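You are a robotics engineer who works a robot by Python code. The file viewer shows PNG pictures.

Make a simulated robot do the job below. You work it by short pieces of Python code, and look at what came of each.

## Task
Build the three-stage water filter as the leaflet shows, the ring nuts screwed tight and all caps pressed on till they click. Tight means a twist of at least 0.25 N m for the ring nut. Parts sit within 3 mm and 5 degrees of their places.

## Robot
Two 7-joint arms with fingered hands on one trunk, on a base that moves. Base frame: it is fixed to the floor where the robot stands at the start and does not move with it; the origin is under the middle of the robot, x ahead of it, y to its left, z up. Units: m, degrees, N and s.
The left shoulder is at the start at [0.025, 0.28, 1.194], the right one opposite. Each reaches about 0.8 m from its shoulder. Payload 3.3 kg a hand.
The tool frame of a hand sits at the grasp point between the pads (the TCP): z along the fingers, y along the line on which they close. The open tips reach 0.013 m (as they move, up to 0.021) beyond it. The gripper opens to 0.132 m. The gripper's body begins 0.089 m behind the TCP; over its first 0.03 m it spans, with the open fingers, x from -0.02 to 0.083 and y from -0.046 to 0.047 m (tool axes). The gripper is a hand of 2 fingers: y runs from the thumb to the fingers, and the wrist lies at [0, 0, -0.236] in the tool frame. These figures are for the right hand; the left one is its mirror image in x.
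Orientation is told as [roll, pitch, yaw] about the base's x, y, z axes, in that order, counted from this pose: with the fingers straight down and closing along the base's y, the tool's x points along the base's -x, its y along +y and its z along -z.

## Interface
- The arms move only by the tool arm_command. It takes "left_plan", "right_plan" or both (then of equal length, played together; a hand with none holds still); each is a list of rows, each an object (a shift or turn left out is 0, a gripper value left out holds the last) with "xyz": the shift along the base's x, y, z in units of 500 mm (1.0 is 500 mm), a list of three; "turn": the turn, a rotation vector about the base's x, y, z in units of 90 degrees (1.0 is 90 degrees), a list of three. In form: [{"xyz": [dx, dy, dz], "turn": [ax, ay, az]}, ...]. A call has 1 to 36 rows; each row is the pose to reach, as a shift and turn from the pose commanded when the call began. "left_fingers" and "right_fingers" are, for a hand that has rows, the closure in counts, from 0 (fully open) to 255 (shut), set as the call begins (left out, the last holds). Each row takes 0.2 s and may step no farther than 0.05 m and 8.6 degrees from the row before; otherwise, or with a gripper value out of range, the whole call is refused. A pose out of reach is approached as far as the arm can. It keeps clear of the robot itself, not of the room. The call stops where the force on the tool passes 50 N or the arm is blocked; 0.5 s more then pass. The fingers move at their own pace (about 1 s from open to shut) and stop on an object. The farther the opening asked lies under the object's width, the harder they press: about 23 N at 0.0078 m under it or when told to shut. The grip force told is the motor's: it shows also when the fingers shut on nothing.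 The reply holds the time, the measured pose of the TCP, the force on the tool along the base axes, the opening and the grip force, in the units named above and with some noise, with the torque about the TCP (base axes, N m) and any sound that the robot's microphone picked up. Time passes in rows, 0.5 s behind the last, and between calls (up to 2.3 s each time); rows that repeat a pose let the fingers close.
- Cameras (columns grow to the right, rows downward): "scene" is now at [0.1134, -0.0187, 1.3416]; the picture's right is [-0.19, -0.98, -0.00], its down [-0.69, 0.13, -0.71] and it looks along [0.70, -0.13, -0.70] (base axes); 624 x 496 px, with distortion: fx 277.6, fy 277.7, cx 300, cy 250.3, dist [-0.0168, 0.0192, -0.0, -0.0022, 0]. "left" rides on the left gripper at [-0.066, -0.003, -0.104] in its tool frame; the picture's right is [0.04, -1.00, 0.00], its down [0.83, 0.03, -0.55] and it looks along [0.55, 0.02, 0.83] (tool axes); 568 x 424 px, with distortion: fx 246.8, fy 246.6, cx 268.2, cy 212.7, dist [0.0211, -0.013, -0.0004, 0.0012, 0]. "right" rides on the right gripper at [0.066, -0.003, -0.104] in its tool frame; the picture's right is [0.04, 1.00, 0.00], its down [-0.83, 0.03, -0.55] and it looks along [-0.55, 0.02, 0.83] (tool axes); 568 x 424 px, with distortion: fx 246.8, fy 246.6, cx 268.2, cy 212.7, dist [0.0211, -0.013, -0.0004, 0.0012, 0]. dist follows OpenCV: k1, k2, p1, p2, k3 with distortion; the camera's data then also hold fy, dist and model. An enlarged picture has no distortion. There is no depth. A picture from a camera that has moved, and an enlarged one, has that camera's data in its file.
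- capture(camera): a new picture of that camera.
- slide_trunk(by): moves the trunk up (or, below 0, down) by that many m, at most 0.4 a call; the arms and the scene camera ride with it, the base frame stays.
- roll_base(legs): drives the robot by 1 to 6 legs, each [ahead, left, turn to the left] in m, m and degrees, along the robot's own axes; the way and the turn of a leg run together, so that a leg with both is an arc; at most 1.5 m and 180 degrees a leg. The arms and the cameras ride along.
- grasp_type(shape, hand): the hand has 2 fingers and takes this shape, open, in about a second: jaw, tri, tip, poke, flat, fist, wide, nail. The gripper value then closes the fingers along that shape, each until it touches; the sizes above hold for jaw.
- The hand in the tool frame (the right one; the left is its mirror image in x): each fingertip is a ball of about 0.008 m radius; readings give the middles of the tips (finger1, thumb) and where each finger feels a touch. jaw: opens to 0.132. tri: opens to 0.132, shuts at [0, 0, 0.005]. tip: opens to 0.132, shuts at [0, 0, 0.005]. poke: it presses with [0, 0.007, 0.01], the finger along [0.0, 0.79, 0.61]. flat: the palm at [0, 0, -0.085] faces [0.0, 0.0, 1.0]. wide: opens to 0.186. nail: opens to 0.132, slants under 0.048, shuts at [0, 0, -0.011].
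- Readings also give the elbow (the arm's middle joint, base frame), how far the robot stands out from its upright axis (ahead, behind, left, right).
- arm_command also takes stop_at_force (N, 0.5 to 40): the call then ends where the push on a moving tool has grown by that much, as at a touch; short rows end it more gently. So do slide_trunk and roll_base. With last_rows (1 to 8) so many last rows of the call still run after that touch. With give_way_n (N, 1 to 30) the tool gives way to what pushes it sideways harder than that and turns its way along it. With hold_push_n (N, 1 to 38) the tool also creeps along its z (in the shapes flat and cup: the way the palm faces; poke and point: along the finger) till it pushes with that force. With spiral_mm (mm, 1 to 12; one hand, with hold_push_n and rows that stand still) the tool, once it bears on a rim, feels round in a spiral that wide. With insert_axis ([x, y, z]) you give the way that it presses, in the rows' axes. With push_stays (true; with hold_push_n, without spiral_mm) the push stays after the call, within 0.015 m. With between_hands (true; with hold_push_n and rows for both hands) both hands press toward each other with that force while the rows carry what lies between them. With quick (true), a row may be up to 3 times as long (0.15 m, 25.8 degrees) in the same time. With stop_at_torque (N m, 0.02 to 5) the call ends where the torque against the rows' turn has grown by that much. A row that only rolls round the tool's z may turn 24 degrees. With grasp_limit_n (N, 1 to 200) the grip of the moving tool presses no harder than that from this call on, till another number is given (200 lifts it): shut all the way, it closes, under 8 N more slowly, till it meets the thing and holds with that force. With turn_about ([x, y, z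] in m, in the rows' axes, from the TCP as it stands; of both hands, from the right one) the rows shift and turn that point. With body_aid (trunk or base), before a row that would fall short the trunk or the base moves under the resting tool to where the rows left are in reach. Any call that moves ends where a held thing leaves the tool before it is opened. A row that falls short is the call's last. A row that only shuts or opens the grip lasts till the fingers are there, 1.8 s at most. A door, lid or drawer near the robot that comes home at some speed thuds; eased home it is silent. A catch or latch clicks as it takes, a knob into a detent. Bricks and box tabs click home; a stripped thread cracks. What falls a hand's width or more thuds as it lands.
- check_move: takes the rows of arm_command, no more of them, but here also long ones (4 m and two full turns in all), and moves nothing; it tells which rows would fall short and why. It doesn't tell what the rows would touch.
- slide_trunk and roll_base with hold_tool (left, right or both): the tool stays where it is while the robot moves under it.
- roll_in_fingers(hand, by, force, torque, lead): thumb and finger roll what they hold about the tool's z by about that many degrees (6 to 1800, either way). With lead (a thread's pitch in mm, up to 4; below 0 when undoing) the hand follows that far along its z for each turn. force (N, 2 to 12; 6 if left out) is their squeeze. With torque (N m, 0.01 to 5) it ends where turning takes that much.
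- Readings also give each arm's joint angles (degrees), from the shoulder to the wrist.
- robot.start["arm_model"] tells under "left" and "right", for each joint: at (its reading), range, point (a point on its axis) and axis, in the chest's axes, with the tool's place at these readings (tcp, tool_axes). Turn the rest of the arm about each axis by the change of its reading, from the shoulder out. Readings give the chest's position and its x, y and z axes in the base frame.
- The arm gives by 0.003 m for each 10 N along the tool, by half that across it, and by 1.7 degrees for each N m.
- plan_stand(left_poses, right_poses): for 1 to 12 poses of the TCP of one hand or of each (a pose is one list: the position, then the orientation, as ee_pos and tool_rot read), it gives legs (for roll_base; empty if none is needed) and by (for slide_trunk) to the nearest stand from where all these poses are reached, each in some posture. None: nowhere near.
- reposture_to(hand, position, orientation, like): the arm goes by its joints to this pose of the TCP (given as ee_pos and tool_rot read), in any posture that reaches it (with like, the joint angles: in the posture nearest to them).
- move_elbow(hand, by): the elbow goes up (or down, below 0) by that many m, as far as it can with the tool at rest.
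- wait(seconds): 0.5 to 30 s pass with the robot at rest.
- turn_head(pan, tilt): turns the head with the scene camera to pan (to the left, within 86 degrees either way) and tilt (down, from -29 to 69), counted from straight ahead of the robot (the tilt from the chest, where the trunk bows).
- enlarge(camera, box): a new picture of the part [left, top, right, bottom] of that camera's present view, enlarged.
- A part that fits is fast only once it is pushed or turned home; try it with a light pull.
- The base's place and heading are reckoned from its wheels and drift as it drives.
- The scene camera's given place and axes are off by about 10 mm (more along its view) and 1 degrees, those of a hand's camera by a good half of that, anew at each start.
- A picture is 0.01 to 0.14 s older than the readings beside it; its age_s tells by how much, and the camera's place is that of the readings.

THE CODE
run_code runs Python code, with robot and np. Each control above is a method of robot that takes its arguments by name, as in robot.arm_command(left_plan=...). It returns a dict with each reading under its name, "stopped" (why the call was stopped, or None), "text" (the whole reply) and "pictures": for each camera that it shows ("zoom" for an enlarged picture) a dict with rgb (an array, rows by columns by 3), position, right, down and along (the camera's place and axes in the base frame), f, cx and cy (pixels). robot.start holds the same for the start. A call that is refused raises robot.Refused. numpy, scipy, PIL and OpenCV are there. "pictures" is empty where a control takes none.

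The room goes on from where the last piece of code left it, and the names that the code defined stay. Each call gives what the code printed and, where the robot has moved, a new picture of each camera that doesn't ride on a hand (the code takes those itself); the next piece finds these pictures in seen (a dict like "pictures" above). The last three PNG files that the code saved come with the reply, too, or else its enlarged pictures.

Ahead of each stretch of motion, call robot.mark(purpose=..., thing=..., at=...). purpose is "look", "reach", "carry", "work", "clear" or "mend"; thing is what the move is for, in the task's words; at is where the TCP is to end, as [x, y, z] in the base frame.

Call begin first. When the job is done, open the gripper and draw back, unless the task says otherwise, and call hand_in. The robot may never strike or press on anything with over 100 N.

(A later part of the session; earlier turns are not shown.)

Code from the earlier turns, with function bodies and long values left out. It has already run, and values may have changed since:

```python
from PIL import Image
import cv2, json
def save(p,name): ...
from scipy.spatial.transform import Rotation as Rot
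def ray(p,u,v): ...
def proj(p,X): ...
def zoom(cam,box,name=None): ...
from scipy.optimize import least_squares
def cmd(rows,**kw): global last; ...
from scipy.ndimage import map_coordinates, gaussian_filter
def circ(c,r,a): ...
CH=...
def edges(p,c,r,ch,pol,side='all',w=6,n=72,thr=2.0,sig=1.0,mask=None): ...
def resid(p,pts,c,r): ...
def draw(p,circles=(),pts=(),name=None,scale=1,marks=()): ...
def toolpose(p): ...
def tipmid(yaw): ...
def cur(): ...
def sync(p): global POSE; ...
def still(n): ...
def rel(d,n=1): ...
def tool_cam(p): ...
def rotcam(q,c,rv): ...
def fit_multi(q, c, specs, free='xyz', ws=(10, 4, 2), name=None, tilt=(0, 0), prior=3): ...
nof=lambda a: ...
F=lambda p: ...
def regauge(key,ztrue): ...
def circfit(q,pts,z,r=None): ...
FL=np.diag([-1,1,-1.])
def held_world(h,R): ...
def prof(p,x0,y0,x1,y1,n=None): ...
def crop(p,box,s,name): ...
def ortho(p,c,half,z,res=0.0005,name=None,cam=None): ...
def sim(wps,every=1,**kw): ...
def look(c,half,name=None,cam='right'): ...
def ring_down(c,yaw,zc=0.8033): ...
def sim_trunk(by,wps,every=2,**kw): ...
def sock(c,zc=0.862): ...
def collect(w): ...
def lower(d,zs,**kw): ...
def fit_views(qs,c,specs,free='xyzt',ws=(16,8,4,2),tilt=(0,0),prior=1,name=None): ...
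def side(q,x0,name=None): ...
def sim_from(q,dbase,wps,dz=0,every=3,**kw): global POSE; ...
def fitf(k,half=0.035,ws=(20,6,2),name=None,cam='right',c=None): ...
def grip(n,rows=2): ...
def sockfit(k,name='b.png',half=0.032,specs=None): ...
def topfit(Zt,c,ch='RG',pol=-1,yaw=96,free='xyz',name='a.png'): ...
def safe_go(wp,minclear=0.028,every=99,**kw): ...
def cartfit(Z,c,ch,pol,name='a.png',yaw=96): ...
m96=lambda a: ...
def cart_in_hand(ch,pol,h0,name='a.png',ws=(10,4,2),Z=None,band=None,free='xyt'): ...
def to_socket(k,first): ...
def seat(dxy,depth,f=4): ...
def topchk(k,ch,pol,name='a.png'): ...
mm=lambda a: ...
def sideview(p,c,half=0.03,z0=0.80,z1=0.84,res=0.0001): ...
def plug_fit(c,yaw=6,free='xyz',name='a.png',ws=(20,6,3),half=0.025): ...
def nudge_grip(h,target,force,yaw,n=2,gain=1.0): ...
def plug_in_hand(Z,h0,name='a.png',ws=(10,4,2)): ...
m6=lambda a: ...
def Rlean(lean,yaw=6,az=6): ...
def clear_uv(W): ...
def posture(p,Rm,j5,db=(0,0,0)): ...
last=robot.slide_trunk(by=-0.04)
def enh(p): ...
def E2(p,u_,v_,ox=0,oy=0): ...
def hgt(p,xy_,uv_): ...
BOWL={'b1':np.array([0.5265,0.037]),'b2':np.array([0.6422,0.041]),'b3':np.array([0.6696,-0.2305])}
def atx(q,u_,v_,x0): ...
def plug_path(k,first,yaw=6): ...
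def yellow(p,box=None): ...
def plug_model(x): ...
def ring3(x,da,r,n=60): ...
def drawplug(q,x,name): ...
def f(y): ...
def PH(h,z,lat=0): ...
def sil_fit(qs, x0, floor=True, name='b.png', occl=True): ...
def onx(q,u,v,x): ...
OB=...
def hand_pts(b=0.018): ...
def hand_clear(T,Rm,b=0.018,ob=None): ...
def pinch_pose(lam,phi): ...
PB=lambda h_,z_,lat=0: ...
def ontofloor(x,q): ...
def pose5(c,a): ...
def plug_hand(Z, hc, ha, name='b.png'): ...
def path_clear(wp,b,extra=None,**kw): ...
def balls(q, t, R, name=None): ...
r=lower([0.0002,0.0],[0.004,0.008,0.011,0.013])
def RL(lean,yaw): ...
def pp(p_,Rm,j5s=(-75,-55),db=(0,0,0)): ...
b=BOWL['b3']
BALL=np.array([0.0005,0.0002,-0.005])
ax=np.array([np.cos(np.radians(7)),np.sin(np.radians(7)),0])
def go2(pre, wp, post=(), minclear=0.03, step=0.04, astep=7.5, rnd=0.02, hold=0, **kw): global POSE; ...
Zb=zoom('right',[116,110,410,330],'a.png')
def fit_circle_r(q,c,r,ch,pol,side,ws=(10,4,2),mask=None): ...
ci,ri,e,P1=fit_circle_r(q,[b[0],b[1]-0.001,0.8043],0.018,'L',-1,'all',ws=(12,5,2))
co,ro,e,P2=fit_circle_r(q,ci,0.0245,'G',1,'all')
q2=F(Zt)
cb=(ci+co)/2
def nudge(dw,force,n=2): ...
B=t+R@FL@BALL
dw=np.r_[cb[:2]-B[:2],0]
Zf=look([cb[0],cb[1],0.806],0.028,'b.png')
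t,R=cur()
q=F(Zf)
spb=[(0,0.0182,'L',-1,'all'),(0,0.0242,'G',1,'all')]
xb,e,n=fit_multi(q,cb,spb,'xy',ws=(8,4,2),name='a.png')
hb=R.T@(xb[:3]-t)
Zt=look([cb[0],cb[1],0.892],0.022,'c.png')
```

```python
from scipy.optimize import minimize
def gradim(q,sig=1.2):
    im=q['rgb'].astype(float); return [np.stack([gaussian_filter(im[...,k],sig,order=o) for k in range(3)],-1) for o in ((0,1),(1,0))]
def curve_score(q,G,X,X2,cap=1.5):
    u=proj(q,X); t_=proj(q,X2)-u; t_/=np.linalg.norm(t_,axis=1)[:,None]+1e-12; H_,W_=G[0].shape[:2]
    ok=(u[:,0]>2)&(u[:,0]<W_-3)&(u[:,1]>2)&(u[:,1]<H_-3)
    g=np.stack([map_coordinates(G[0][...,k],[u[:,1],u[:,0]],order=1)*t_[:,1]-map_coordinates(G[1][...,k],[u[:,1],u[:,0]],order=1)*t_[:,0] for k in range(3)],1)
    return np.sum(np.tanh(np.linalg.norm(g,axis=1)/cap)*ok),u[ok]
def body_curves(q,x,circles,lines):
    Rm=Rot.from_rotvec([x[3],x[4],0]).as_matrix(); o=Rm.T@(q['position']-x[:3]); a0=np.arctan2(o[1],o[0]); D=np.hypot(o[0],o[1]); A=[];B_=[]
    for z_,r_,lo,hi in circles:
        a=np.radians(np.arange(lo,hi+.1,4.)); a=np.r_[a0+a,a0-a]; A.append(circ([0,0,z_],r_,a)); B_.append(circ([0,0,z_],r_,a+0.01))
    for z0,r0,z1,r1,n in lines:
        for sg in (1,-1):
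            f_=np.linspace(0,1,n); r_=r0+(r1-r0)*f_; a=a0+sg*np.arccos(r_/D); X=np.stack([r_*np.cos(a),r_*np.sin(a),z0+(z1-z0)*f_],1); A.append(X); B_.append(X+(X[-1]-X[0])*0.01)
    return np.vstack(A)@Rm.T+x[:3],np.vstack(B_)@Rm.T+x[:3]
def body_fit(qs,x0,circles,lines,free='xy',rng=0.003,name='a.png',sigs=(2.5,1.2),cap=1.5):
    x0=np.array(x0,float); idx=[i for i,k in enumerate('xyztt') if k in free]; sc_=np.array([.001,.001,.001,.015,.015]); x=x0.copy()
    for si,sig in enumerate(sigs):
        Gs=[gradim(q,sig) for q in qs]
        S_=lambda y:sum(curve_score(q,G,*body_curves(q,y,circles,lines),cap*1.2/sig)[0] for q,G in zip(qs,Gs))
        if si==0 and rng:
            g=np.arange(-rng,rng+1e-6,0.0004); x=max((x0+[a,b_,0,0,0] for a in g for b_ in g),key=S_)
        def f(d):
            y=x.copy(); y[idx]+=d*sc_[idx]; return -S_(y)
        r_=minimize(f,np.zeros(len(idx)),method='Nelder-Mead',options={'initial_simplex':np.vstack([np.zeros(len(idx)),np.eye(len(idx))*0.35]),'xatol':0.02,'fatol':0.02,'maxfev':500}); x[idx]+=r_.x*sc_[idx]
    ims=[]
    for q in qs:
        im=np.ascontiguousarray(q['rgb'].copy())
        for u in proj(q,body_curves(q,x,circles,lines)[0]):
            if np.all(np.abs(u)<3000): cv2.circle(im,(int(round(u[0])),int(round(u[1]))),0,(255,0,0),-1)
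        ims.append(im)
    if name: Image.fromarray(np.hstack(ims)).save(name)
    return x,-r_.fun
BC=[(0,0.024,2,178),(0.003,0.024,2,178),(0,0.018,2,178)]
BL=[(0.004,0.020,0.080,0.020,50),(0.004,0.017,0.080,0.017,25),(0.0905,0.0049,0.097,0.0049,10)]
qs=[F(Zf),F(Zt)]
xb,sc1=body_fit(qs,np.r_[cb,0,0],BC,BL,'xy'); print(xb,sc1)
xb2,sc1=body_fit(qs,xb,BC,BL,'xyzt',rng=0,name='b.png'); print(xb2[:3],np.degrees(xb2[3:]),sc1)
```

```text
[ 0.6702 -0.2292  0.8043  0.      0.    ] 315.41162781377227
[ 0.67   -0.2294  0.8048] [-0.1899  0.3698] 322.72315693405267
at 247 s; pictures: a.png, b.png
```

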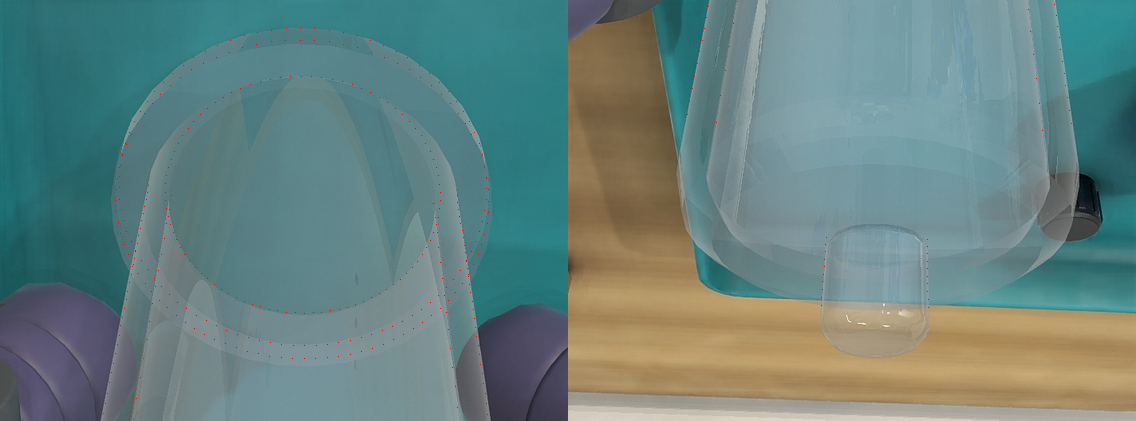

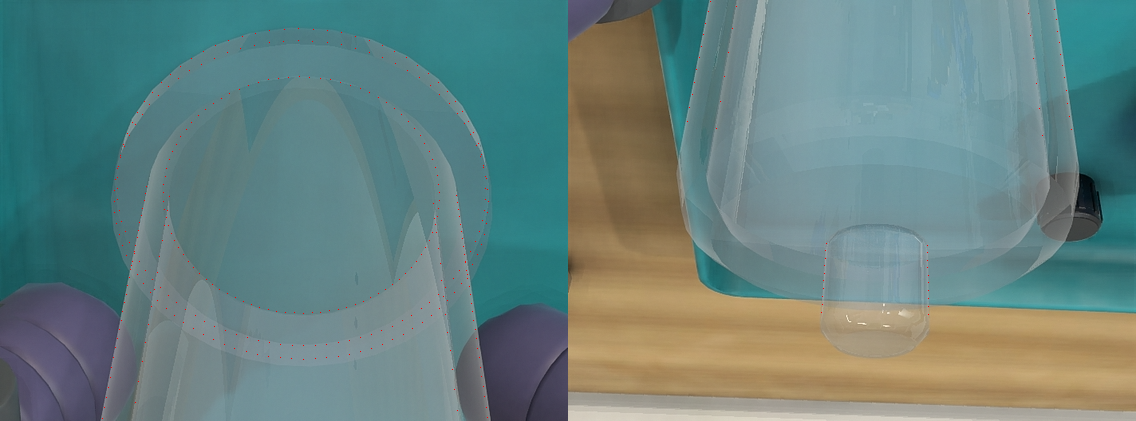

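```python
BC=[(0,0.024,2,178),(0.004,0.024,2,178),(0,0.018,2,178)]; BL=[(0.005,0.020,0.080,0.020,50),(0.005,0.017,0.080,0.017,25),(0.0905,0.0049,0.097,0.0049,10)]
xb,sc1=body_fit(qs,xb,BC,BL,'xyz',rng=0,name=None); print(xb,sc1)
hb=R.T@(xb[:3]-t); hab=R.T@np.array([0,0,1.]); print('bottom in tool',hb,'axis at ball height',FL@R.T@(np.r_[xb[:2],(t+R@FL@BALL)[2]]-t))
OB.pop('b3'); OB.pop('b3n'); OB['rd']=(0.8135,-0.343,0.013,0.851); OB['gd']=(0.853,-0.608,0.013,0.851)
s=np.array([0.858,-0.384,0.]); off=-R@hb
W=lambda x,y,z:(np.array([x,y,z])+off,R)
ex=[np.r_[hb,0.024]]
for wp in ([W(xb[0],xb[1],0.84),W(0.73,-0.30,0.86),W(0.795,-0.375,0.915),W(0.815,-0.384,0.951),W(s[0],s[1],0.948)],
           [W(xb[0],xb[1],0.84),W(0.77,-0.27,0.865),W(0.83,-0.325,0.92),W(0.84,-0.345,0.951),W(s[0],s[1],0.948)]):
    print(path_clear(wp,0.027,ex,rnd=0.02)); o=sim(wp,rnd=0.02)
```

```text
[ 0.6693 -0.2294  0.806   0.      0.    ] 358.01845091305756
bottom in tool [0.0063 0.001  0.0368] axis at ball height [ 0.0003  0.0009 -0.005 ]
{'part-s1': (0.0091, 7), 'part-s1k': (0.0028, 7)}
0 [ 54.  98. -80. 127. -70. -23. 111.] 0.0 [0.101 0.302 0.118] [ 0.262 -0.504  1.255]
1 [ 55. 107. -81. 128. -66. -19. 104.] 0.0 [0.079 0.26  0.128] [ 0.254 -0.538  1.28 ]
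2 [ 55. 115. -85. 127. -60. -16.  95.] 0.0 [0.065 0.223 0.113] [ 0.24  -0.57   1.301]
3 [ 56. 122. -88. 124. -56. -12.  86.] 0.0 [0.059 0.191 0.095] [ 0.223 -0.597  1.318]
4 [ 56. 128. -88. 121. -55.  -7.  78.] 0.0 [0.06  0.165 0.086] [ 0.206 -0.619  1.333]
5 [ 56. 133. -88. 117. -54.  -1.  71.] 0.0 [0.063 0.146 0.087] [ 0.189 -0.634  1.345]
6 [ 54. 136. -84. 112. -56.   5.  66.] 0.0 [0.051 0.132 0.104] [ 0.178 -0.64   1.359]
7 [ 52. 134. -82. 102. -57.  11.  60.] 0.0 [0.038 0.139 0.137] [ 0.187 -0.628  1.36 ]
8 [ 51. 132. -83.  97. -56.  12.  57.] 0.0 [0.036 0.147 0.15 ] [ 0.194 -0.621  1.356]
9 min clear [0.036 0.132 0.086] every row is in reach
{'part-s1': (0.0102, 7), 'part-s1k': (0.0028, 7)}
0 [ 54.  98. -80. 127. -70. -23. 111.] 0.0 [0.101 0.302 0.118] [ 0.262 -0.503  1.255]
1 [ 55. 105. -80. 125. -68. -18. 103.] 0.0 [0.084 0.269 0.125] [ 0.256 -0.53   1.275]
2 [ 56. 110. -81. 119. -63. -13.  93.] 0.0 [0.073 0.244 0.132] [ 0.249 -0.551  1.289]
3 [ 56. 114. -82. 113. -61.  -9.  84.] 0.0 [0.066 0.226 0.138] [ 0.241 -0.567  1.299]
4 [ 56. 119. -81. 110. -61.  -4.  77.] 0.0 [0.059 0.204 0.141] [ 0.231 -0.585  1.312]
5 [ 56. 123. -80. 105. -62.   1.  71.] 0.0 [0.056 0.186 0.144] [ 0.221 -0.598  1.324]
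6 [ 55. 127. -77. 102. -63.   6.  65.] 0.0 [0.046 0.168 0.15 ] [ 0.209 -0.61   1.338]
7 [ 55. 131. -80.  98. -62.  10.  58.] 0.0 [0.04  0.154 0.15 ] [ 0.198 -0.623  1.345]
8 [ 56. 131. -82.  96. -61.  11.  56.] 0.0 [0.041 0.151 0.15 ] [ 0.195 -0.627  1.345]
9 min clear [0.04  0.151 0.118] every row is in reach
at 247 s; pictures: scene
```

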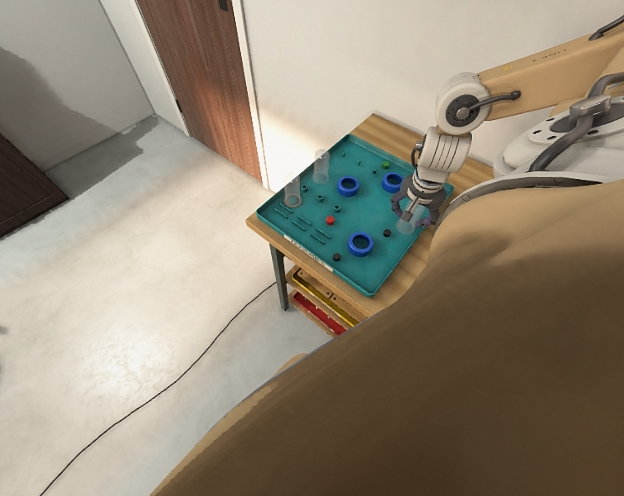

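```python
hb=R.T@(np.array([0.6697,-0.2293,0.805])-t); off=-R@hb; ex=[np.r_[hb,0.024]]
wp=[W(xb[0]+0.002,xb[1],0.842),W(0.765,-0.265,0.872),W(0.815,-0.305,0.925),W(0.832,-0.332,0.951),W(s[0],s[1],0.948)]
pc=path_clear(wp,0.027,ex,rnd=0.015,step=0.035); print(pc); assert min(v[0] for v in pc.values())>0.005
robot.mark(purpose="carry",thing="first clear bowl over the white cartridge",at=(np.array([s[0],s[1],0.8565])+off).tolist())
go2([(0,0,0.006)],wp,rnd=0.015,step=0.035,minclear=0.033)
def bowl_look(hb,hab,name='a.png',free='xyzt',rng=0.002):
    t,R=cur(); c=t+R@hb; a=R@hab
    Zf=look(c-[0,0,0.006],0.032); Zt=look(c+a*0.085,0.022); t,R=cur(); c=t+R@hb; a=R@hab
    x,sc=body_fit([F(Zf),F(Zt)],np.r_[c,-a[1],a[0]],BC,BL,free,rng=rng,name=name)
    print('bowl bottom',x[:3],'tilt',np.degrees(x[3:]).round(2),'moved in hand',(x[:3]-c).round(4),round(sc)); return x,Zf,Zt
xb,Zf,Zt=bowl_look(hb,hab); print(last['right_fingertips'],last.get('right_touch'))
save(Zf,'b.png')
```

```text
{'part-s1k': (0.0065, 10)}
rows 11 min clear [0.043 0.153 0.115] err 0.0 end q [ 58. 131. -82.  96. -63.  10.  55.] every row is in reach
t 249.8 pos [ 0.856  -0.3856  0.9841] rot [0.1, -11.6, 7.1] F [0.3, 0.5, -0.5] T [0.04, -0.01, -0.01] gap 0.0343 gf 7.0
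   q [59.7, 131.2, -81.8, 96.3, -64.5, 8.6, 54.5] elbow uv [ 0.195 -0.633  1.336] stopped None
   > right_touch: [[-0.0013, 0.0212, 0.0051], [0.0008, -0.0191, 0.0051]]
   > right joints allow a turn about the tool's z of: [120.0, -250.0]
bowl bottom [ 0.8568 -0.3833  0.9457] tilt [-0.12  0.53] moved in hand [-0.0004 -0.0001  0.0008] 368
[[-0.0004, 0.0263, 0.0048], [-0.0001, -0.025, 0.0056]] [[-0.0013, 0.0212, 0.0051], [0.0008, -0.0191, 0.0051]]
at 250 s; pictures: scene, a.png, b.png
```

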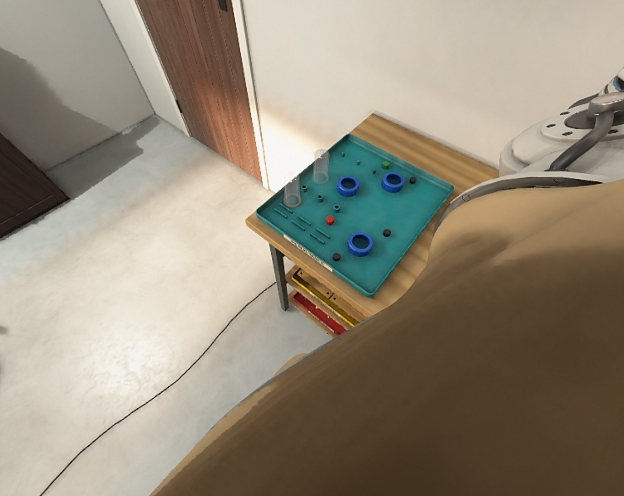

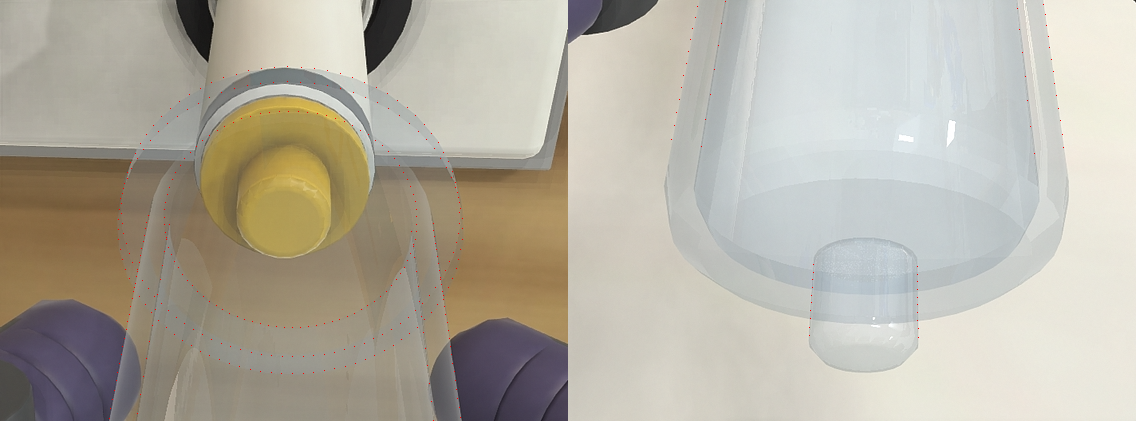

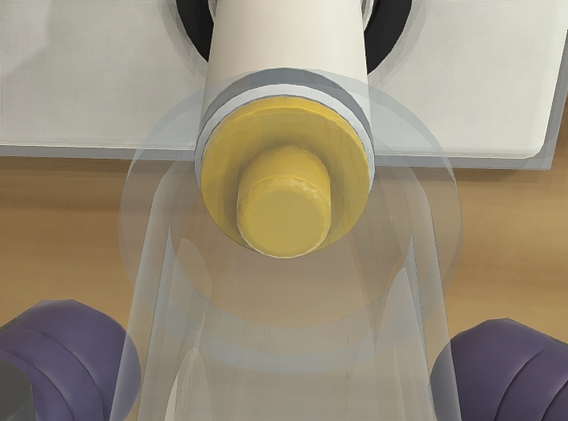

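```python
def plug_top(Z,c,name='c.png'):
    sp0=[(0,0.013,'Y',-1,'far',lambda a:np.abs(np.sin(a-np.radians(7)))>0.55),(-0.003,0.013,'Y',-1,'near')]
    x,e,n=fit_multi(F(Z),np.array([c[0],c[1],0.9315]),sp0,'xy',ws=(18,6,3),name=name); x2,e2_,n2=fit_multi(F(Z),x[:3],sp0,'xyz',ws=(3,2)); print('plug',x[:3],round(e,2),n,'free',x2[:3]); return x[:3],x2[:3]
xa,xa2=plug_top(Zf,s)
d=(xa[:2]+xa2[:2])/2-xb[:2]; print(d); assert np.linalg.norm(d)<0.004
t,R=cur(); hb=R.T@(xb[:3]-t)
lower(d,[0.004,0.010,0.018,0.030,0.044,0.058,0.068,0.073])
xb,Zf,Zt=bowl_look(hb,hab); save(Zf,'b.png')
```

```text
plug [ 0.8586 -0.3841  0.9315] 0.31 50 free [ 0.859  -0.3841  0.9309]
[ 0.002  -0.0008]
t 251.7 pos [ 0.8602 -0.3859  0.9126] rot [-0.1, -11.7, 7.1] F [-0.2, 0.3, 0.2] T [-0.01, 0.01, 0.0] gap 0.0343 gf 7.4
   q [65.7, 125.5, -97.4, 93.0, -54.0, 3.3, 54.2] elbow uv [ 0.212 -0.621  1.304] stopped None
   > right_touch: [[-0.0009, 0.0204, 0.0051], [0.001, -0.0188, 0.0051]]
   > right joints allow a turn about the tool's z of: [130.0, -270.0]
bowl bottom [ 0.8609 -0.3838  0.8739] tilt [-0.2   0.71] moved in hand [-0.0002  0.      0.0001] 335
at 252 s; pictures: scene, c.png, a.png, b.png
```

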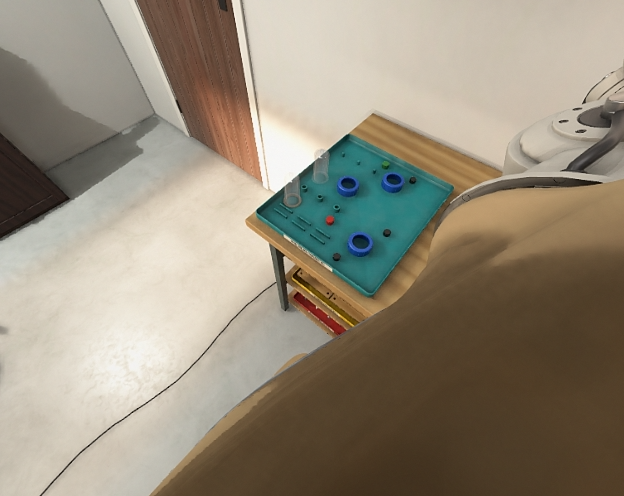

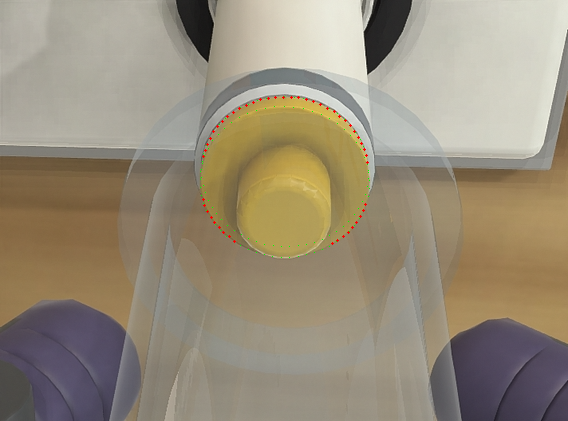

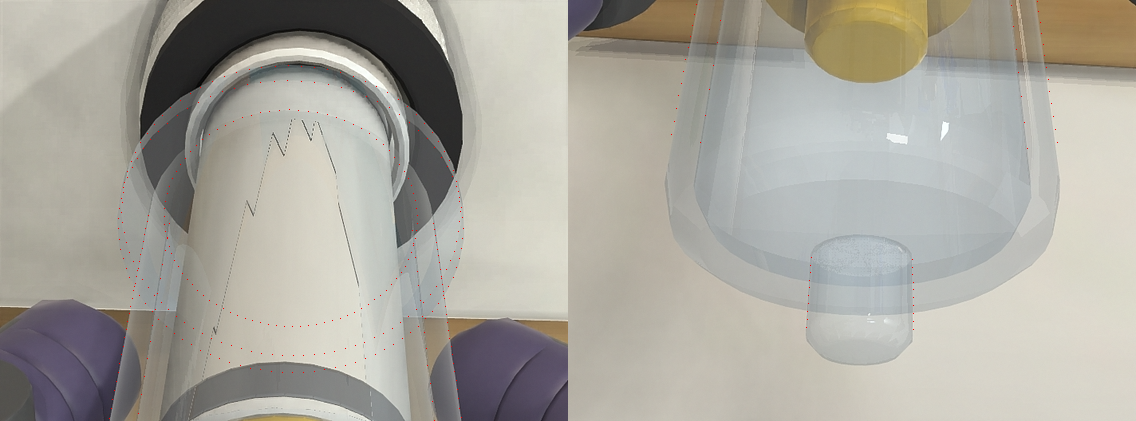

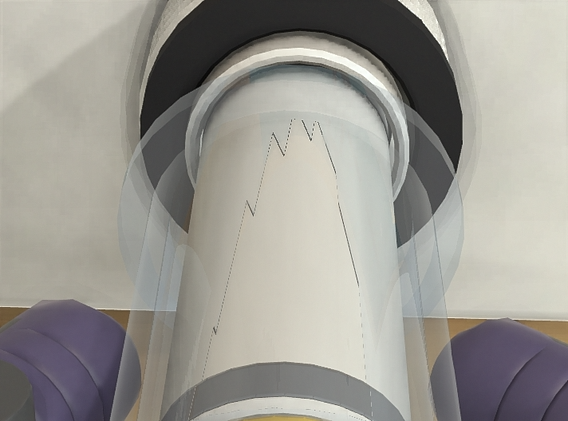

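```python
def socket_fit(Z,c,name='c.png'):
    q=F(Z); SC=[(0,0.0148,2,60),(0,0.0168,2,80),(-0.0043,0.0238,40,110),(-0.0043,0.0172,2,50)]
    x,e,n=fit_multi(q,np.array([c[0],c[1],0.8608]),[(-0.0043,0.0172,'L',-1,'near',lambda a:np.abs(np.sin(a-0.12))<0.8)],'xy',ws=(14,6,3))
    c2,r2,e2_,P2=fit_circle_r(q,[x[0],x[1],0.855],0.024,'L',1,'all',ws=(12,5,2),mask=lambda a:np.cos(a-0.12)<0.3)
    draw(q,[(x[:3]+[0,0,-0.0043],0.0172),(x[:3],0.0148),(x[:3],0.0166),(c2,r2)],[P2],name); print('ring inner',x[:3],round(e,2),n,'ring outer',c2,round(r2,4),round(e2_,2)); return x[:3],c2
xs,c2=socket_fit(Zf,s)
xk,e,n=fit_multi(F(Zf),xs,[(0,0.0148,'L',1,'near',lambda a:np.abs(np.sin(a-0.12))<0.85)],'xy',ws=(8,4,2)); print('collar',xk[:3],e,n)
print(xb[:3])
```

```text
ring inner [ 0.8584 -0.382   0.8608] 1.45 15 ring outer [ 0.8572 -0.3831  0.855 ] 0.0247 1.09
collar [ 0.8571 -0.3837  0.8608] 0.4138533961411467 22
[ 0.8609 -0.3838  0.8739]
at 252 s; pictures: c.png
```

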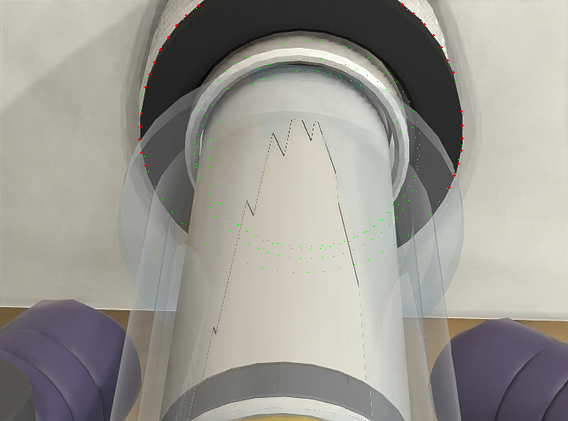

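```python
lower([-0.0033,0.0005],[0.002,0.006,0.010])
xb,Zf,Zt=bowl_look(hb,hab,free='xy'); save(Zf,'b.png')
def socket_fit(Z,c,name='c.png'):
    q=F(Z); SC=[(0,0.0148,2,60),(-0.0043,0.0245,0,110),(-0.0078,0.0245,0,60),(-0.0043,0.0172,2,60)]
    c2,r2,e2_,P2=fit_circle_r(q,[c[0],c[1],0.8555],0.0245,'L',1,'all',ws=(14,5,2),mask=lambda a:(np.cos(a-0.12)<0.5))
    xk,e,n=fit_multi(q,np.array([c2[0],c2[1],0.8608]),[(0,0.0148,'L',1,'near',lambda a:np.abs(np.sin(a-0.12))<0.85)],'xy',ws=(6,4,2))
    draw(q,[(xk[:3],0.0148),(c2,r2)],[P2],name); print('collar',xk[:3],round(e,2),n,'ring outer',c2,round(r2,4),round(e2_,2)); return xk[:3],c2
xs,c2=socket_fit(Zf,[0.8572,-0.3833])
```

```text
t 252.5 pos [ 0.8565 -0.3844  0.9019] rot [-0.1, -11.7, 7.1] F [-0.2, -0.1, -0.7] T [0.0, 0.03, 0.01] gap 0.0343 gf 6.7
   q [67.9, 125.2, -99.5, 93.5, -53.7, 1.7, 54.3] elbow uv [ 0.211 -0.623  1.296] stopped None
   > right_touch: [[-0.0012, 0.0206, 0.0046], [0.0009, -0.0187, 0.0048]]
   > right joints allow a turn about the tool's z of: [130.0, -260.0]
bowl bottom [ 0.857  -0.3846  0.8634] tilt [-0.07  0.01] moved in hand [0.0004 0.0001 0.    ] 331
collar [ 0.8566 -0.3854  0.8608] 0.49 24 ring outer [ 0.8561 -0.3849  0.8555] 0.0247 0.59
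at 253 s; pictures: scene, a.png, b.png, c.png
```

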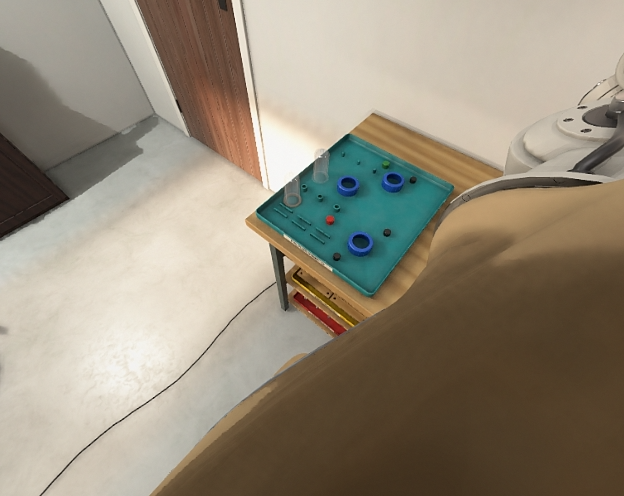

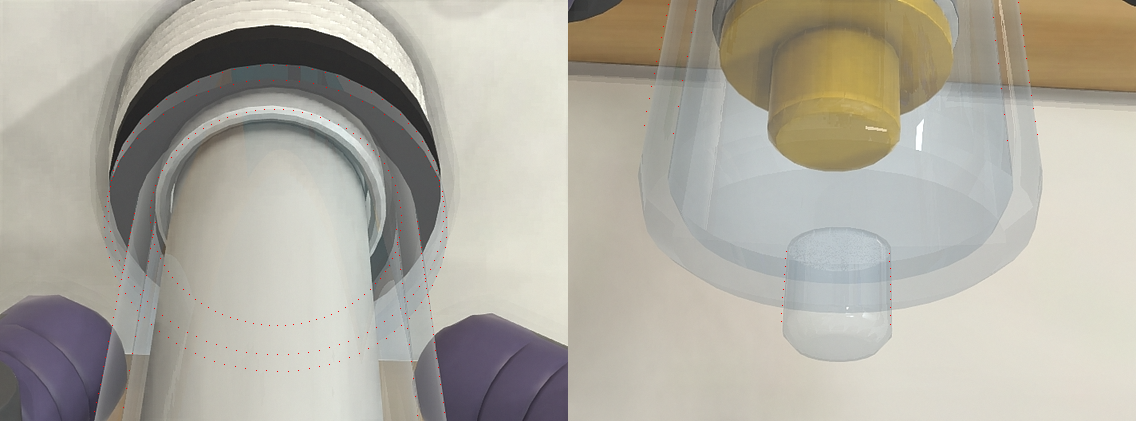

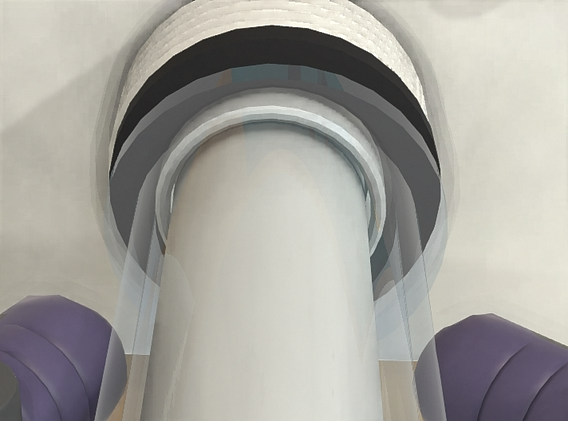

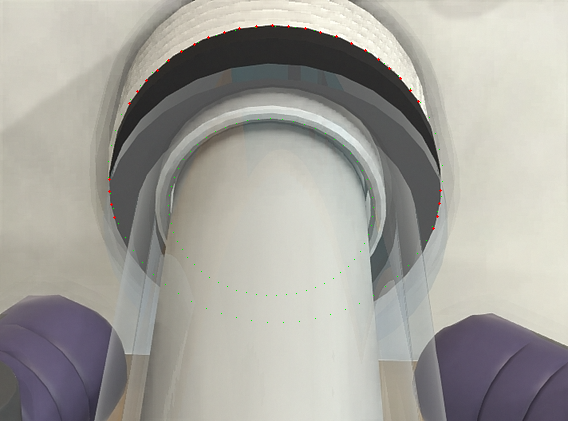

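```python
lower([-0.0005,-0.0005],[0.002,0.005,0.0075,0.0095,0.0095])
xb,Zf,Zt=bowl_look(hb,hab,free='xyz',rng=0.001); save(Zf,'b.png')
xs,c2=socket_fit(Zf,[0.8566,-0.385]); print(cur()[0])
```

```text
t 253.6 pos [ 0.8552 -0.3858  0.8961] rot [0.1, -11.8, 7.0] F [0.1, -1.8, 6.0] T [-0.04, -0.02, 0.02] gap 0.0348 gf 7.4
   q [68.5, 124.7, -101.2, 93.3, -52.5, 1.2, 54.4] elbow uv [ 0.215 -0.623  1.291] stopped None
   > right_touch: [[-0.0011, 0.0215, 0.0053], [0.0004, -0.0188, 0.0051]]
   > right joints allow a turn about the tool's z of: [130.0, -250.0]
bowl bottom [ 0.8571 -0.3842  0.8581] tilt [ 0.01 -0.08] moved in hand [0.0001 0.0001 0.0013] 342
collar [ 0.8577 -0.3842  0.8608] 0.54 24 ring outer [ 0.8569 -0.3837  0.8555] 0.0245 0.6
[ 0.8558 -0.3853  0.8945]
at 254 s; pictures: scene, a.png, b.png, c.png
```

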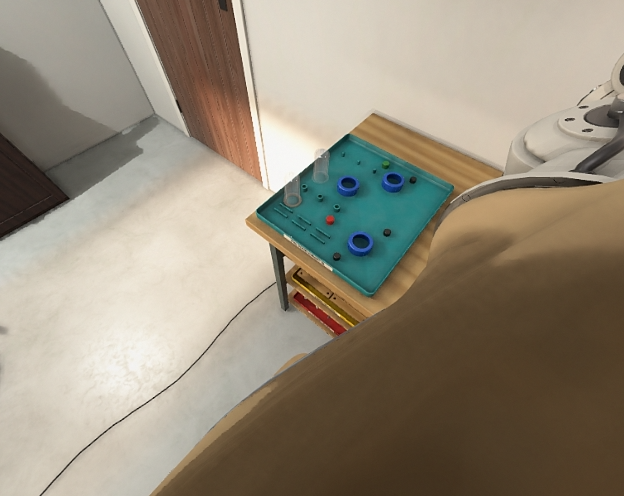

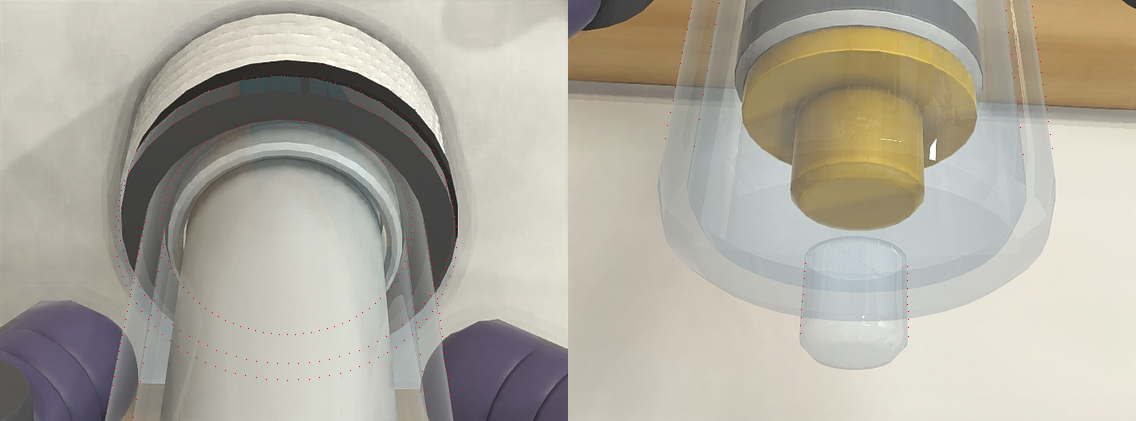

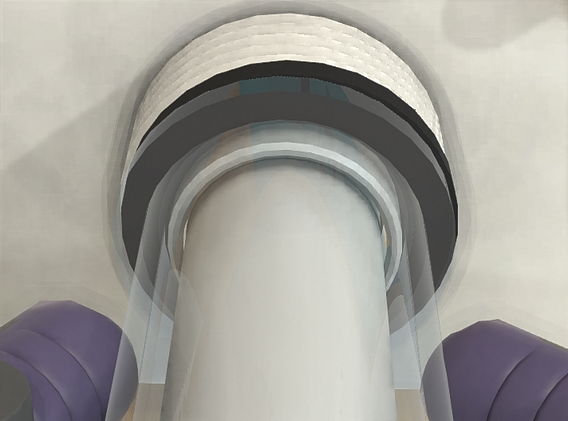

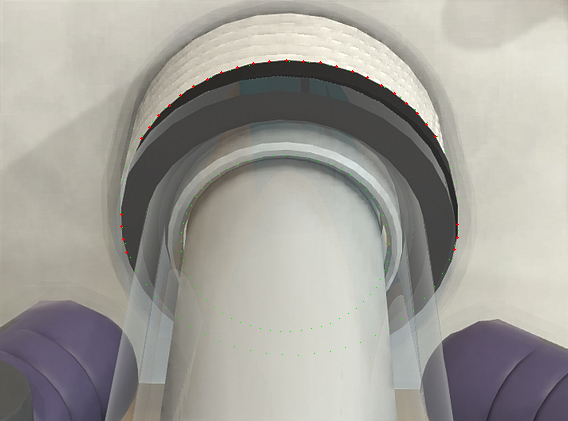

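```python
SK={'s1':np.array([0.8575,-0.384]),'s2':np.array([0.8695,-0.4705]),'s3':np.array([0.8825,-0.5578])}
def bowl_on(k):
    c=SK[k]; OB[k]=(c[0],c[1],0.0205,0.948); OB[k+'k']=(c[0],c[1],0.0055,0.957)
bowl_on('s1')
def bowl_grip_pose(k,yaw):
    b=BOWL[k]; Rm=RL(12,yaw); return np.array([b[0],b[1],0.839])-Rm@FL@BALL,Rm,np.array([np.cos(np.radians(yaw)),np.sin(np.radians(yaw)),0])
t,R=cur(); Tb,Rb,axb=bowl_grip_pose('b2',52)
wp=[(t-ax*0.05+[0,0,0.002],R),([0.765,-0.30,0.885],RL(12,12)),([0.69,-0.17,0.872],RL(12,35)),(Tb-axb*0.075+[0,0,0.018],Rb),(Tb-axb*0.012+[0,0,0.003],Rb)]
print(path_clear(wp+[(Tb,Rb)],0.0365,rnd=0.02))
robot.mark(purpose="clear",thing="first clear bowl",at=(t-ax*0.05).tolist())
o=sim(wp,rnd=0.02,every=2)
```

```text
{'s1': (0.0075, 0), 's2': (0.0118, 0), 'nutB': (0.0092, 13), 'b1': (0.0083, 12), 'b2': (0.0078, 14)}
0 [  69.  128. -101.  100.  -53.   -2.   57.] 0.0 [0.089 0.185 0.106] [ 0.204 -0.638  1.294]
2 [ 69. 125. -99. 113. -56. -10.  68.] 0.0 [0.088 0.195 0.091] [ 0.213 -0.626  1.29 ]
4 [ 69. 114. -94. 117. -61. -15.  75.] 0.0 [0.09  0.235 0.111] [ 0.24  -0.581  1.274]
6 [ 69. 103. -91. 118. -65. -17.  75.] 0.0 [0.103 0.284 0.109] [ 0.258 -0.529  1.254]
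8 [ 71.  90. -88. 114. -70. -19.  75.] 0.0 [0.123 0.332 0.114] [ 0.265 -0.467  1.232]
10 [ 73.  76. -86. 107. -75. -20.  74.] 0.0 [0.143 0.338 0.134] [ 0.256 -0.401  1.213]
12 [ 75.  63. -87.  93. -75. -19.  66.] 0.0 [0.161 0.338 0.16 ] [ 0.233 -0.341  1.201]
14 [ 76.  57. -88.  73. -70. -14.  52.] 0.0 [0.171 0.338 0.172] [ 0.218 -0.315  1.195]
15 min clear [0.087 0.18  0.082] every row is in reach
at 254 s; pictures: scene
```

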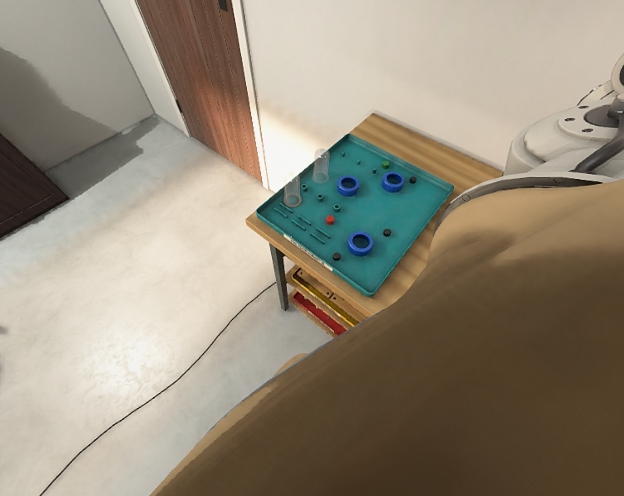

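```python
wp=[(t-ax*0.055+[0,0,0.003],R),([0.765,-0.30,0.885],RL(12,12)),([0.695,-0.17,0.872],RL(12,35)),(Tb-axb*0.066+[0.004,-0.003,0.018],Rb),(Tb-axb*0.012+[0,0,0.003],Rb)]
print(path_clear(wp+[(Tb,Rb)],0.0365,rnd=0.02))
robot.mark(purpose="reach",thing="second clear bowl",at=Tb.tolist())
go2([(0,0,0.0015),tuple(-ax*0.004+[0,0,0.002])],wp,post=[Tb-axb*0.003,Tb],right_fingers=140)
def bowl_stand(k,name='a.png'):
    b=BOWL[k]; Zf=look([b[0],b[1],0.806],0.03); Zt=look([b[0],b[1],0.89],0.024)
    x,sc=body_fit([F(Zf),F(Zt)],np.array([b[0],b[1],0.8043,0,0]),BC,BL,'xy',rng=0.004,name=name)
    x,sc=body_fit([F(Zf),F(Zt)],x,BC,BL,'xyz',rng=0,name=name,sigs=(1.2,))
    t,R=cur(); B=t+R@FL@BALL; print('bowl',x[:3],round(sc),'off',(x[:2]-B[:2]).round(4),'ball above bottom',round(B[2]-x[2],4)); return x,np.r_[x[:2]-B[:2],0]
xb,dw=bowl_stand('b2')
```

```text
{'s1': (0.0075, 0), 's2': (0.0118, 0), 'nutB': (0.0091, 13), 'b1': (0.0127, 12), 'b2': (0.0078, 14)}
rows 19 min clear [0.087 0.178 0.079] err 0.0 end q [ 76.  55. -89.  68. -69. -13.  49.] every row is in reach
t 257.9 pos [0.6418 0.0389 0.8411] rot [0.1, -12.0, 52.3] F [0.9, 0.6, 0.1] T [0.0, -0.04, 0.02] gap 0.0591 gf 0.2
   q [76.3, 55.9, -90.3, 68.7, -67.5, -12.4, 49.4] elbow uv [ 0.215 -0.304  1.199] stopped None
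   > right joints allow a turn about the tool's z of: [130.0, -240.0]
bowl [0.6427 0.0433 0.8049] 391 off [0.0002 0.0016] ball above bottom 0.0318
at 258 s; pictures: scene, a.png
```

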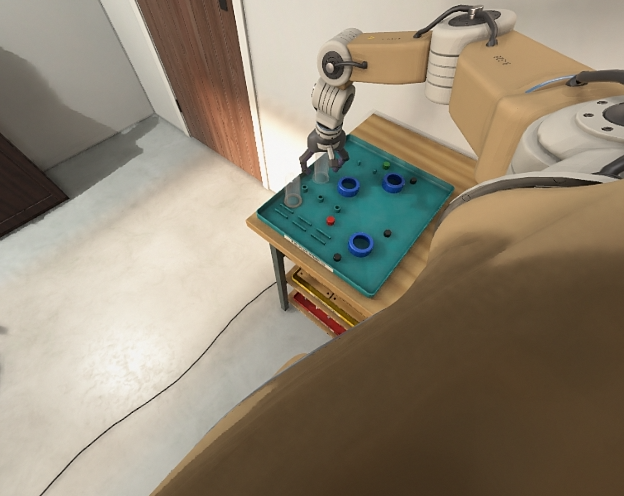

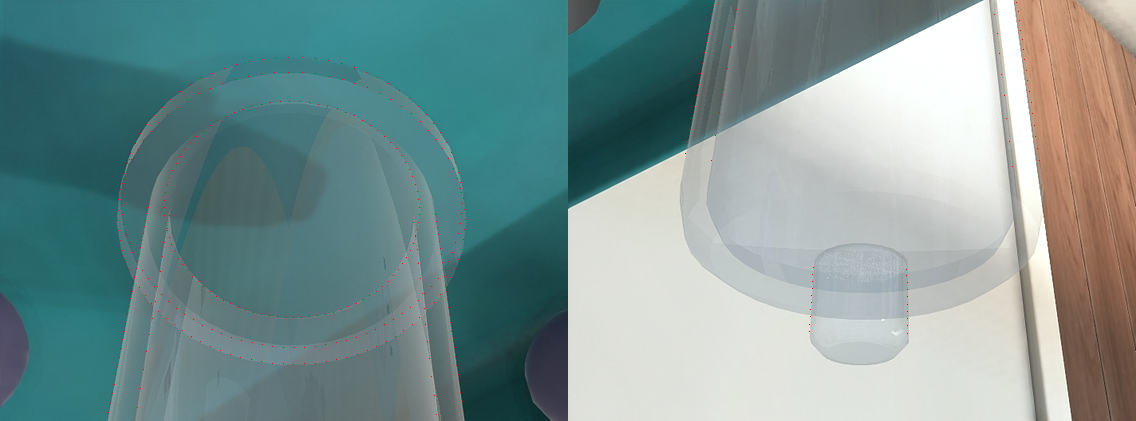

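```python
nudge(dw,7); print(last['right_fingertips'],last.get('right_touch'))
xb,dw=bowl_stand('b2'); t,R=cur(); hb=R.T@(xb[:3]-t); hab=R.T@np.array([0,0,1.]); ex=[np.r_[hb,0.024]]
OB.pop('b2',None); OB.pop('b2n',None)
def Wy(x,y,z,yaw):
    y0_=last['right_tool_rot'][2]; Rk=Rot.from_euler('z',yaw-y0_,degrees=True).as_matrix()@cur()[1]; return (np.array([x,y,z])-Rk@hb,Rk)
s=SK['s2']
wp=[Wy(xb[0],xb[1]-0.003,0.84,50),Wy(0.69,-0.08,0.843,35),Wy(0.775,-0.24,0.86,12),Wy(0.797,-0.37,0.895,5),Wy(0.812,-0.445,0.935,5),Wy(0.825,-0.466,0.951,5),Wy(s[0],s[1],0.949,5)]
pc=path_clear(wp,0.027,ex,rnd=0.02); print(pc); o=sim(wp,rnd=0.02)
```

```text
t 258.7 pos [0.6415 0.0414 0.8416] rot [0.1, -12.0, 52.3] F [-0.3, 0.2, 0.5] T [-0.02, 0.01, 0.07] gap 0.0382 gf 0.0
   q [76.4, 55.6, -90.4, 68.3, -67.5, -12.3, 49.3] elbow uv [ 0.211 -0.306  1.197] stopped None
   > right_touch: [-, [-0.0022, -0.0187, 0.0048]]
   > right joints allow a turn about the tool's z of: [130.0, -240.0]
[[-0.0003, 0.0292, 0.0056], [0.0003, -0.027, 0.005]] [None, [-0.0022, -0.0187, 0.0048]]
bowl [0.6431 0.0438 0.8033] 386 off [-0.0001  0.0005] ball above bottom 0.0314
{'part-nutB': (0.0108, 1), 'part-s1': (0.0122, 13), 'part-s2': (0.0148, 15), 'part-s2k': (0.0066, 15)}
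0 [ 79.  57. -89.  71. -72. -13.  52.] 0.0 [0.161 0.339 0.179] [ 0.217 -0.309  1.207]
1 [ 80.  64. -88.  81. -75. -14.  60.] 0.0 [0.148 0.339 0.168] [ 0.234 -0.337  1.214]
2 [ 78.  70. -87.  89. -76. -15.  66.] 0.0 [0.141 0.339 0.152] [ 0.248 -0.37   1.217]
3 [ 77.  77. -87.  96. -76. -16.  71.] 0.0 [0.134 0.339 0.139] [ 0.257 -0.402  1.222]
4 [ 76.  84. -87. 102. -75. -16.  75.] 0.0 [0.127 0.339 0.127] [ 0.263 -0.435  1.229]
5 [ 75.  90. -88. 105. -74. -15.  77.] 0.0 [0.119 0.332 0.118] [ 0.265 -0.467  1.237]
6 [ 75.  97. -88. 108. -73. -15.  78.] 0.0 [0.111 0.312 0.112] [ 0.263 -0.498  1.246]
7 [ 74. 103. -89. 109. -72. -13.  79.] 0.0 [0.103 0.285 0.11 ] [ 0.258 -0.528  1.254]
8 [ 74. 109. -91. 109. -70. -12.  78.] 0.0 [0.097 0.26  0.111] [ 0.249 -0.556  1.262]
9 [ 74. 116. -91. 112. -69. -11.  76.] 0.0 [0.093 0.232 0.117] [ 0.236 -0.588  1.272]
10 [ 74. 123. -91. 113. -69.  -9.  73.] 0.0 [0.093 0.207 0.115] [ 0.218 -0.618  1.281]
11 [ 74. 130. -91. 114. -68.  -7.  69.] 0.0 [0.096 0.185 0.094] [ 0.198 -0.645  1.289]
12 [ 74. 136. -90. 113. -68.  -4.  63.] 0.0 [0.092 0.167 0.082] [ 0.177 -0.667  1.298]
13 [ 73. 142. -89. 111. -69.  -1.  56.] 0.0 [0.081 0.15  0.082] [ 0.155 -0.684  1.309]
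14 [ 70. 144. -87. 105. -69.   5.  49.] 0.0053 [0.064 0.137 0.101] [ 0.147 -0.686  1.322]
15 [ 69. 142. -88.  94. -68.   8.  42.] 0.0 [0.056 0.139 0.129] [ 0.154 -0.68   1.323]
16 [ 68. 139. -88.  89. -67.  10.  39.] 0.0 [0.054 0.144 0.143] [ 0.164 -0.671  1.322]
17 min clear [0.054 0.137 0.082] every row is in reach
at 259 s; pictures: scene, a.png
```

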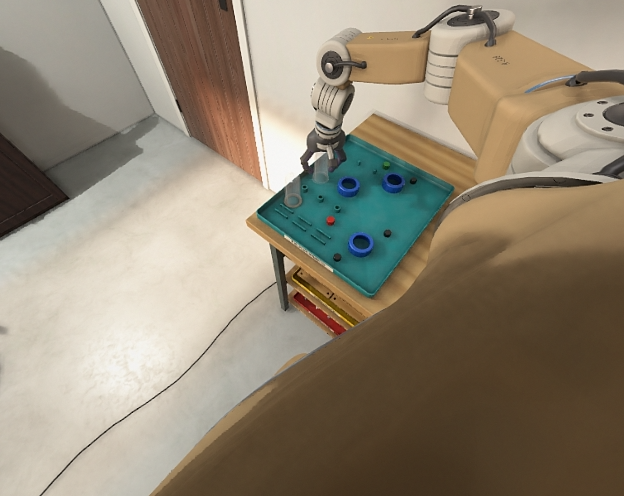

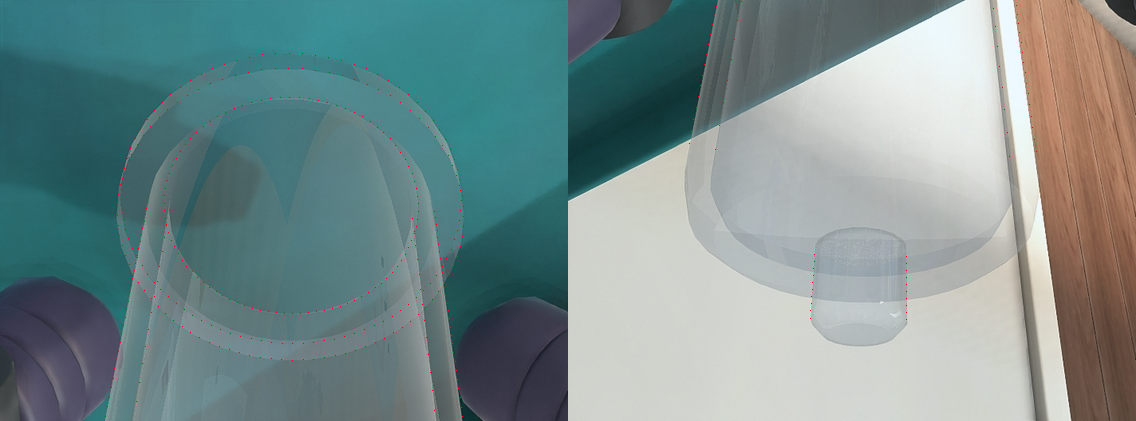

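```python
r=robot.capture(camera='right'); print(r['right_finger_gap'],r['right_finger_force'],r['right_fingertips'],r.get('right_touch'))
xb,dw=bowl_stand('b2'); t,R=cur(); hb=R.T@(xb[:3]-t); hab=R.T@np.array([0,0,1.]); ex=[np.r_[hb,0.024]]
wp=[Wy(xb[0],xb[1]-0.003,0.84,50),Wy(0.69,-0.08,0.843,32),Wy(0.775,-0.24,0.86,5),Wy(0.799,-0.37,0.895,-10),Wy(0.814,-0.445,0.935,-12),Wy(0.827,-0.466,0.951,-10),Wy(s[0],s[1],0.949,3)]
pc=path_clear(wp,0.027,ex,rnd=0.02); print(pc); assert min(v[0] for v in pc.values())>0.005
if r['right_finger_force']>5:
    robot.mark(purpose="carry",thing="second clear bowl over the black cartridge",at=Wy(s[0],s[1],0.857,3)[0].tolist())
    go2([(0,0,0.006)],wp,rnd=0.02,minclear=0.035)
    xb,Zf,Zt=bowl_look(hb,hab); print(last['right_fingertips'],last.get('right_touch'))
    xa,xa2=plug_top(Zf,s)
```

```text
Traceback (most recent call last):
  File "code198", line 1, in <module>
    r=robot.capture(camera='right'); print(r['right_finger_gap'],r['right_finger_force'],r['right_fingertips'],r.get('right_touch'))
                                           ~^^^^^^^^^^^^^^^^^^^^
KeyError: 'right_finger_gap'
at 259 s; pictures: none, as the robot has not moved
```

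```python
robot.mark(purpose="carry",thing="second clear bowl over the black cartridge",at=[s[0],s[1],0.893])
r=cmd([{'xyz':[0,0,0.002/0.5]},{'xyz':[0,0,0.010/0.5]}]); print(r['right_fingertips'],r.get('right_touch'))
xb,Zf,Zt=bowl_look(hb,hab); t,R=cur(); hb=R.T@(xb[:3]-t); ex=[np.r_[hb,0.024]]
wp=[Wy(xb[0],xb[1]-0.005,0.842,50),Wy(0.69,-0.08,0.843,32),Wy(0.775,-0.24,0.86,5),Wy(0.799,-0.37,0.895,-10),Wy(0.814,-0.445,0.935,-12),Wy(0.827,-0.466,0.951,-10),Wy(s[0],s[1],0.949,3)]
pc=path_clear(wp,0.027,ex,rnd=0.02); print(pc); assert min(v[0] for v in pc.values())>0.005
if r['right_finger_force']>5 and np.abs(xb[3:]).max()<0.03:
    go2([],wp,rnd=0.02,minclear=0.035)
    xb,Zf,Zt=bowl_look(hb,hab); print(last['right_fingertips'],last.get('right_touch'))
    xa,xa2=plug_top(Zf,s)
```

```text
t 259.5 pos [0.6422 0.0397 0.8517] rot [0.0, -12.1, 52.4] F [-0.4, -0.5, -0.7] T [-0.03, -0.05, -0.01] gap 0.0367 gf 7.6
   q [77.5, 56.5, -89.8, 69.6, -69.1, -12.5, 49.7] elbow uv [ 0.214 -0.308  1.198] stopped None
   > right_touch: [[-0.0015, 0.021, 0.0049], [-0.0007, -0.0188, 0.0052]]
   > right joints allow a turn about the tool's z of: [130.0, -240.0]
[[0.0, 0.0266, 0.0053], [-0.0005, -0.0257, 0.0043]] [[-0.0015, 0.021, 0.0049], [-0.0007, -0.0188, 0.0052]]
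bowl bottom [0.6427 0.0411 0.8152] tilt [-0.46  0.51] moved in hand [0.0001 0.0005 0.0003] 373
{'part-nutB': (0.0129, 1), 'part-s1': (0.0102, 13), 'part-s2': (0.0141, 15), 'part-s2k': (0.0075, 17)}
rows 18 min clear [0.056 0.141 0.088] err 0.0 end q [ 69. 139. -88.  89. -68.   9.  42.] every row is in reach
t 263.7 pos [ 0.8678 -0.47    0.987 ] rot [-0.1, -12.2, 2.9] F [-0.2, -0.3, -0.5] T [-0.02, -0.01, 0.0] gap 0.0361 gf 7.1
   q [66.0, 138.8, -88.8, 89.9, -64.9, 10.1, 43.7] elbow uv [ 0.164 -0.667  1.328] stopped None
   > right_touch: [[-0.0028, 0.021, 0.0049], [-0.0019, -0.0189, 0.0049]]
   > right joints allow a turn about the tool's z of: [130.0, -280.0]
bowl bottom [ 0.8692 -0.4683  0.9504] tilt [-0.4   0.55] moved in hand [ 0.0003 -0.      0.    ] 366
[[-0.0003, 0.0259, 0.0044], [-0.0005, -0.0257, 0.0043]] [[-0.0028, 0.021, 0.0049], [-0.0019, -0.0189, 0.0049]]
plug [ 0.8693 -0.4706  0.9315] 0.3 50 free [ 0.8697 -0.4706  0.9309]
at 264 s; pictures: scene, a.png, c.png
```

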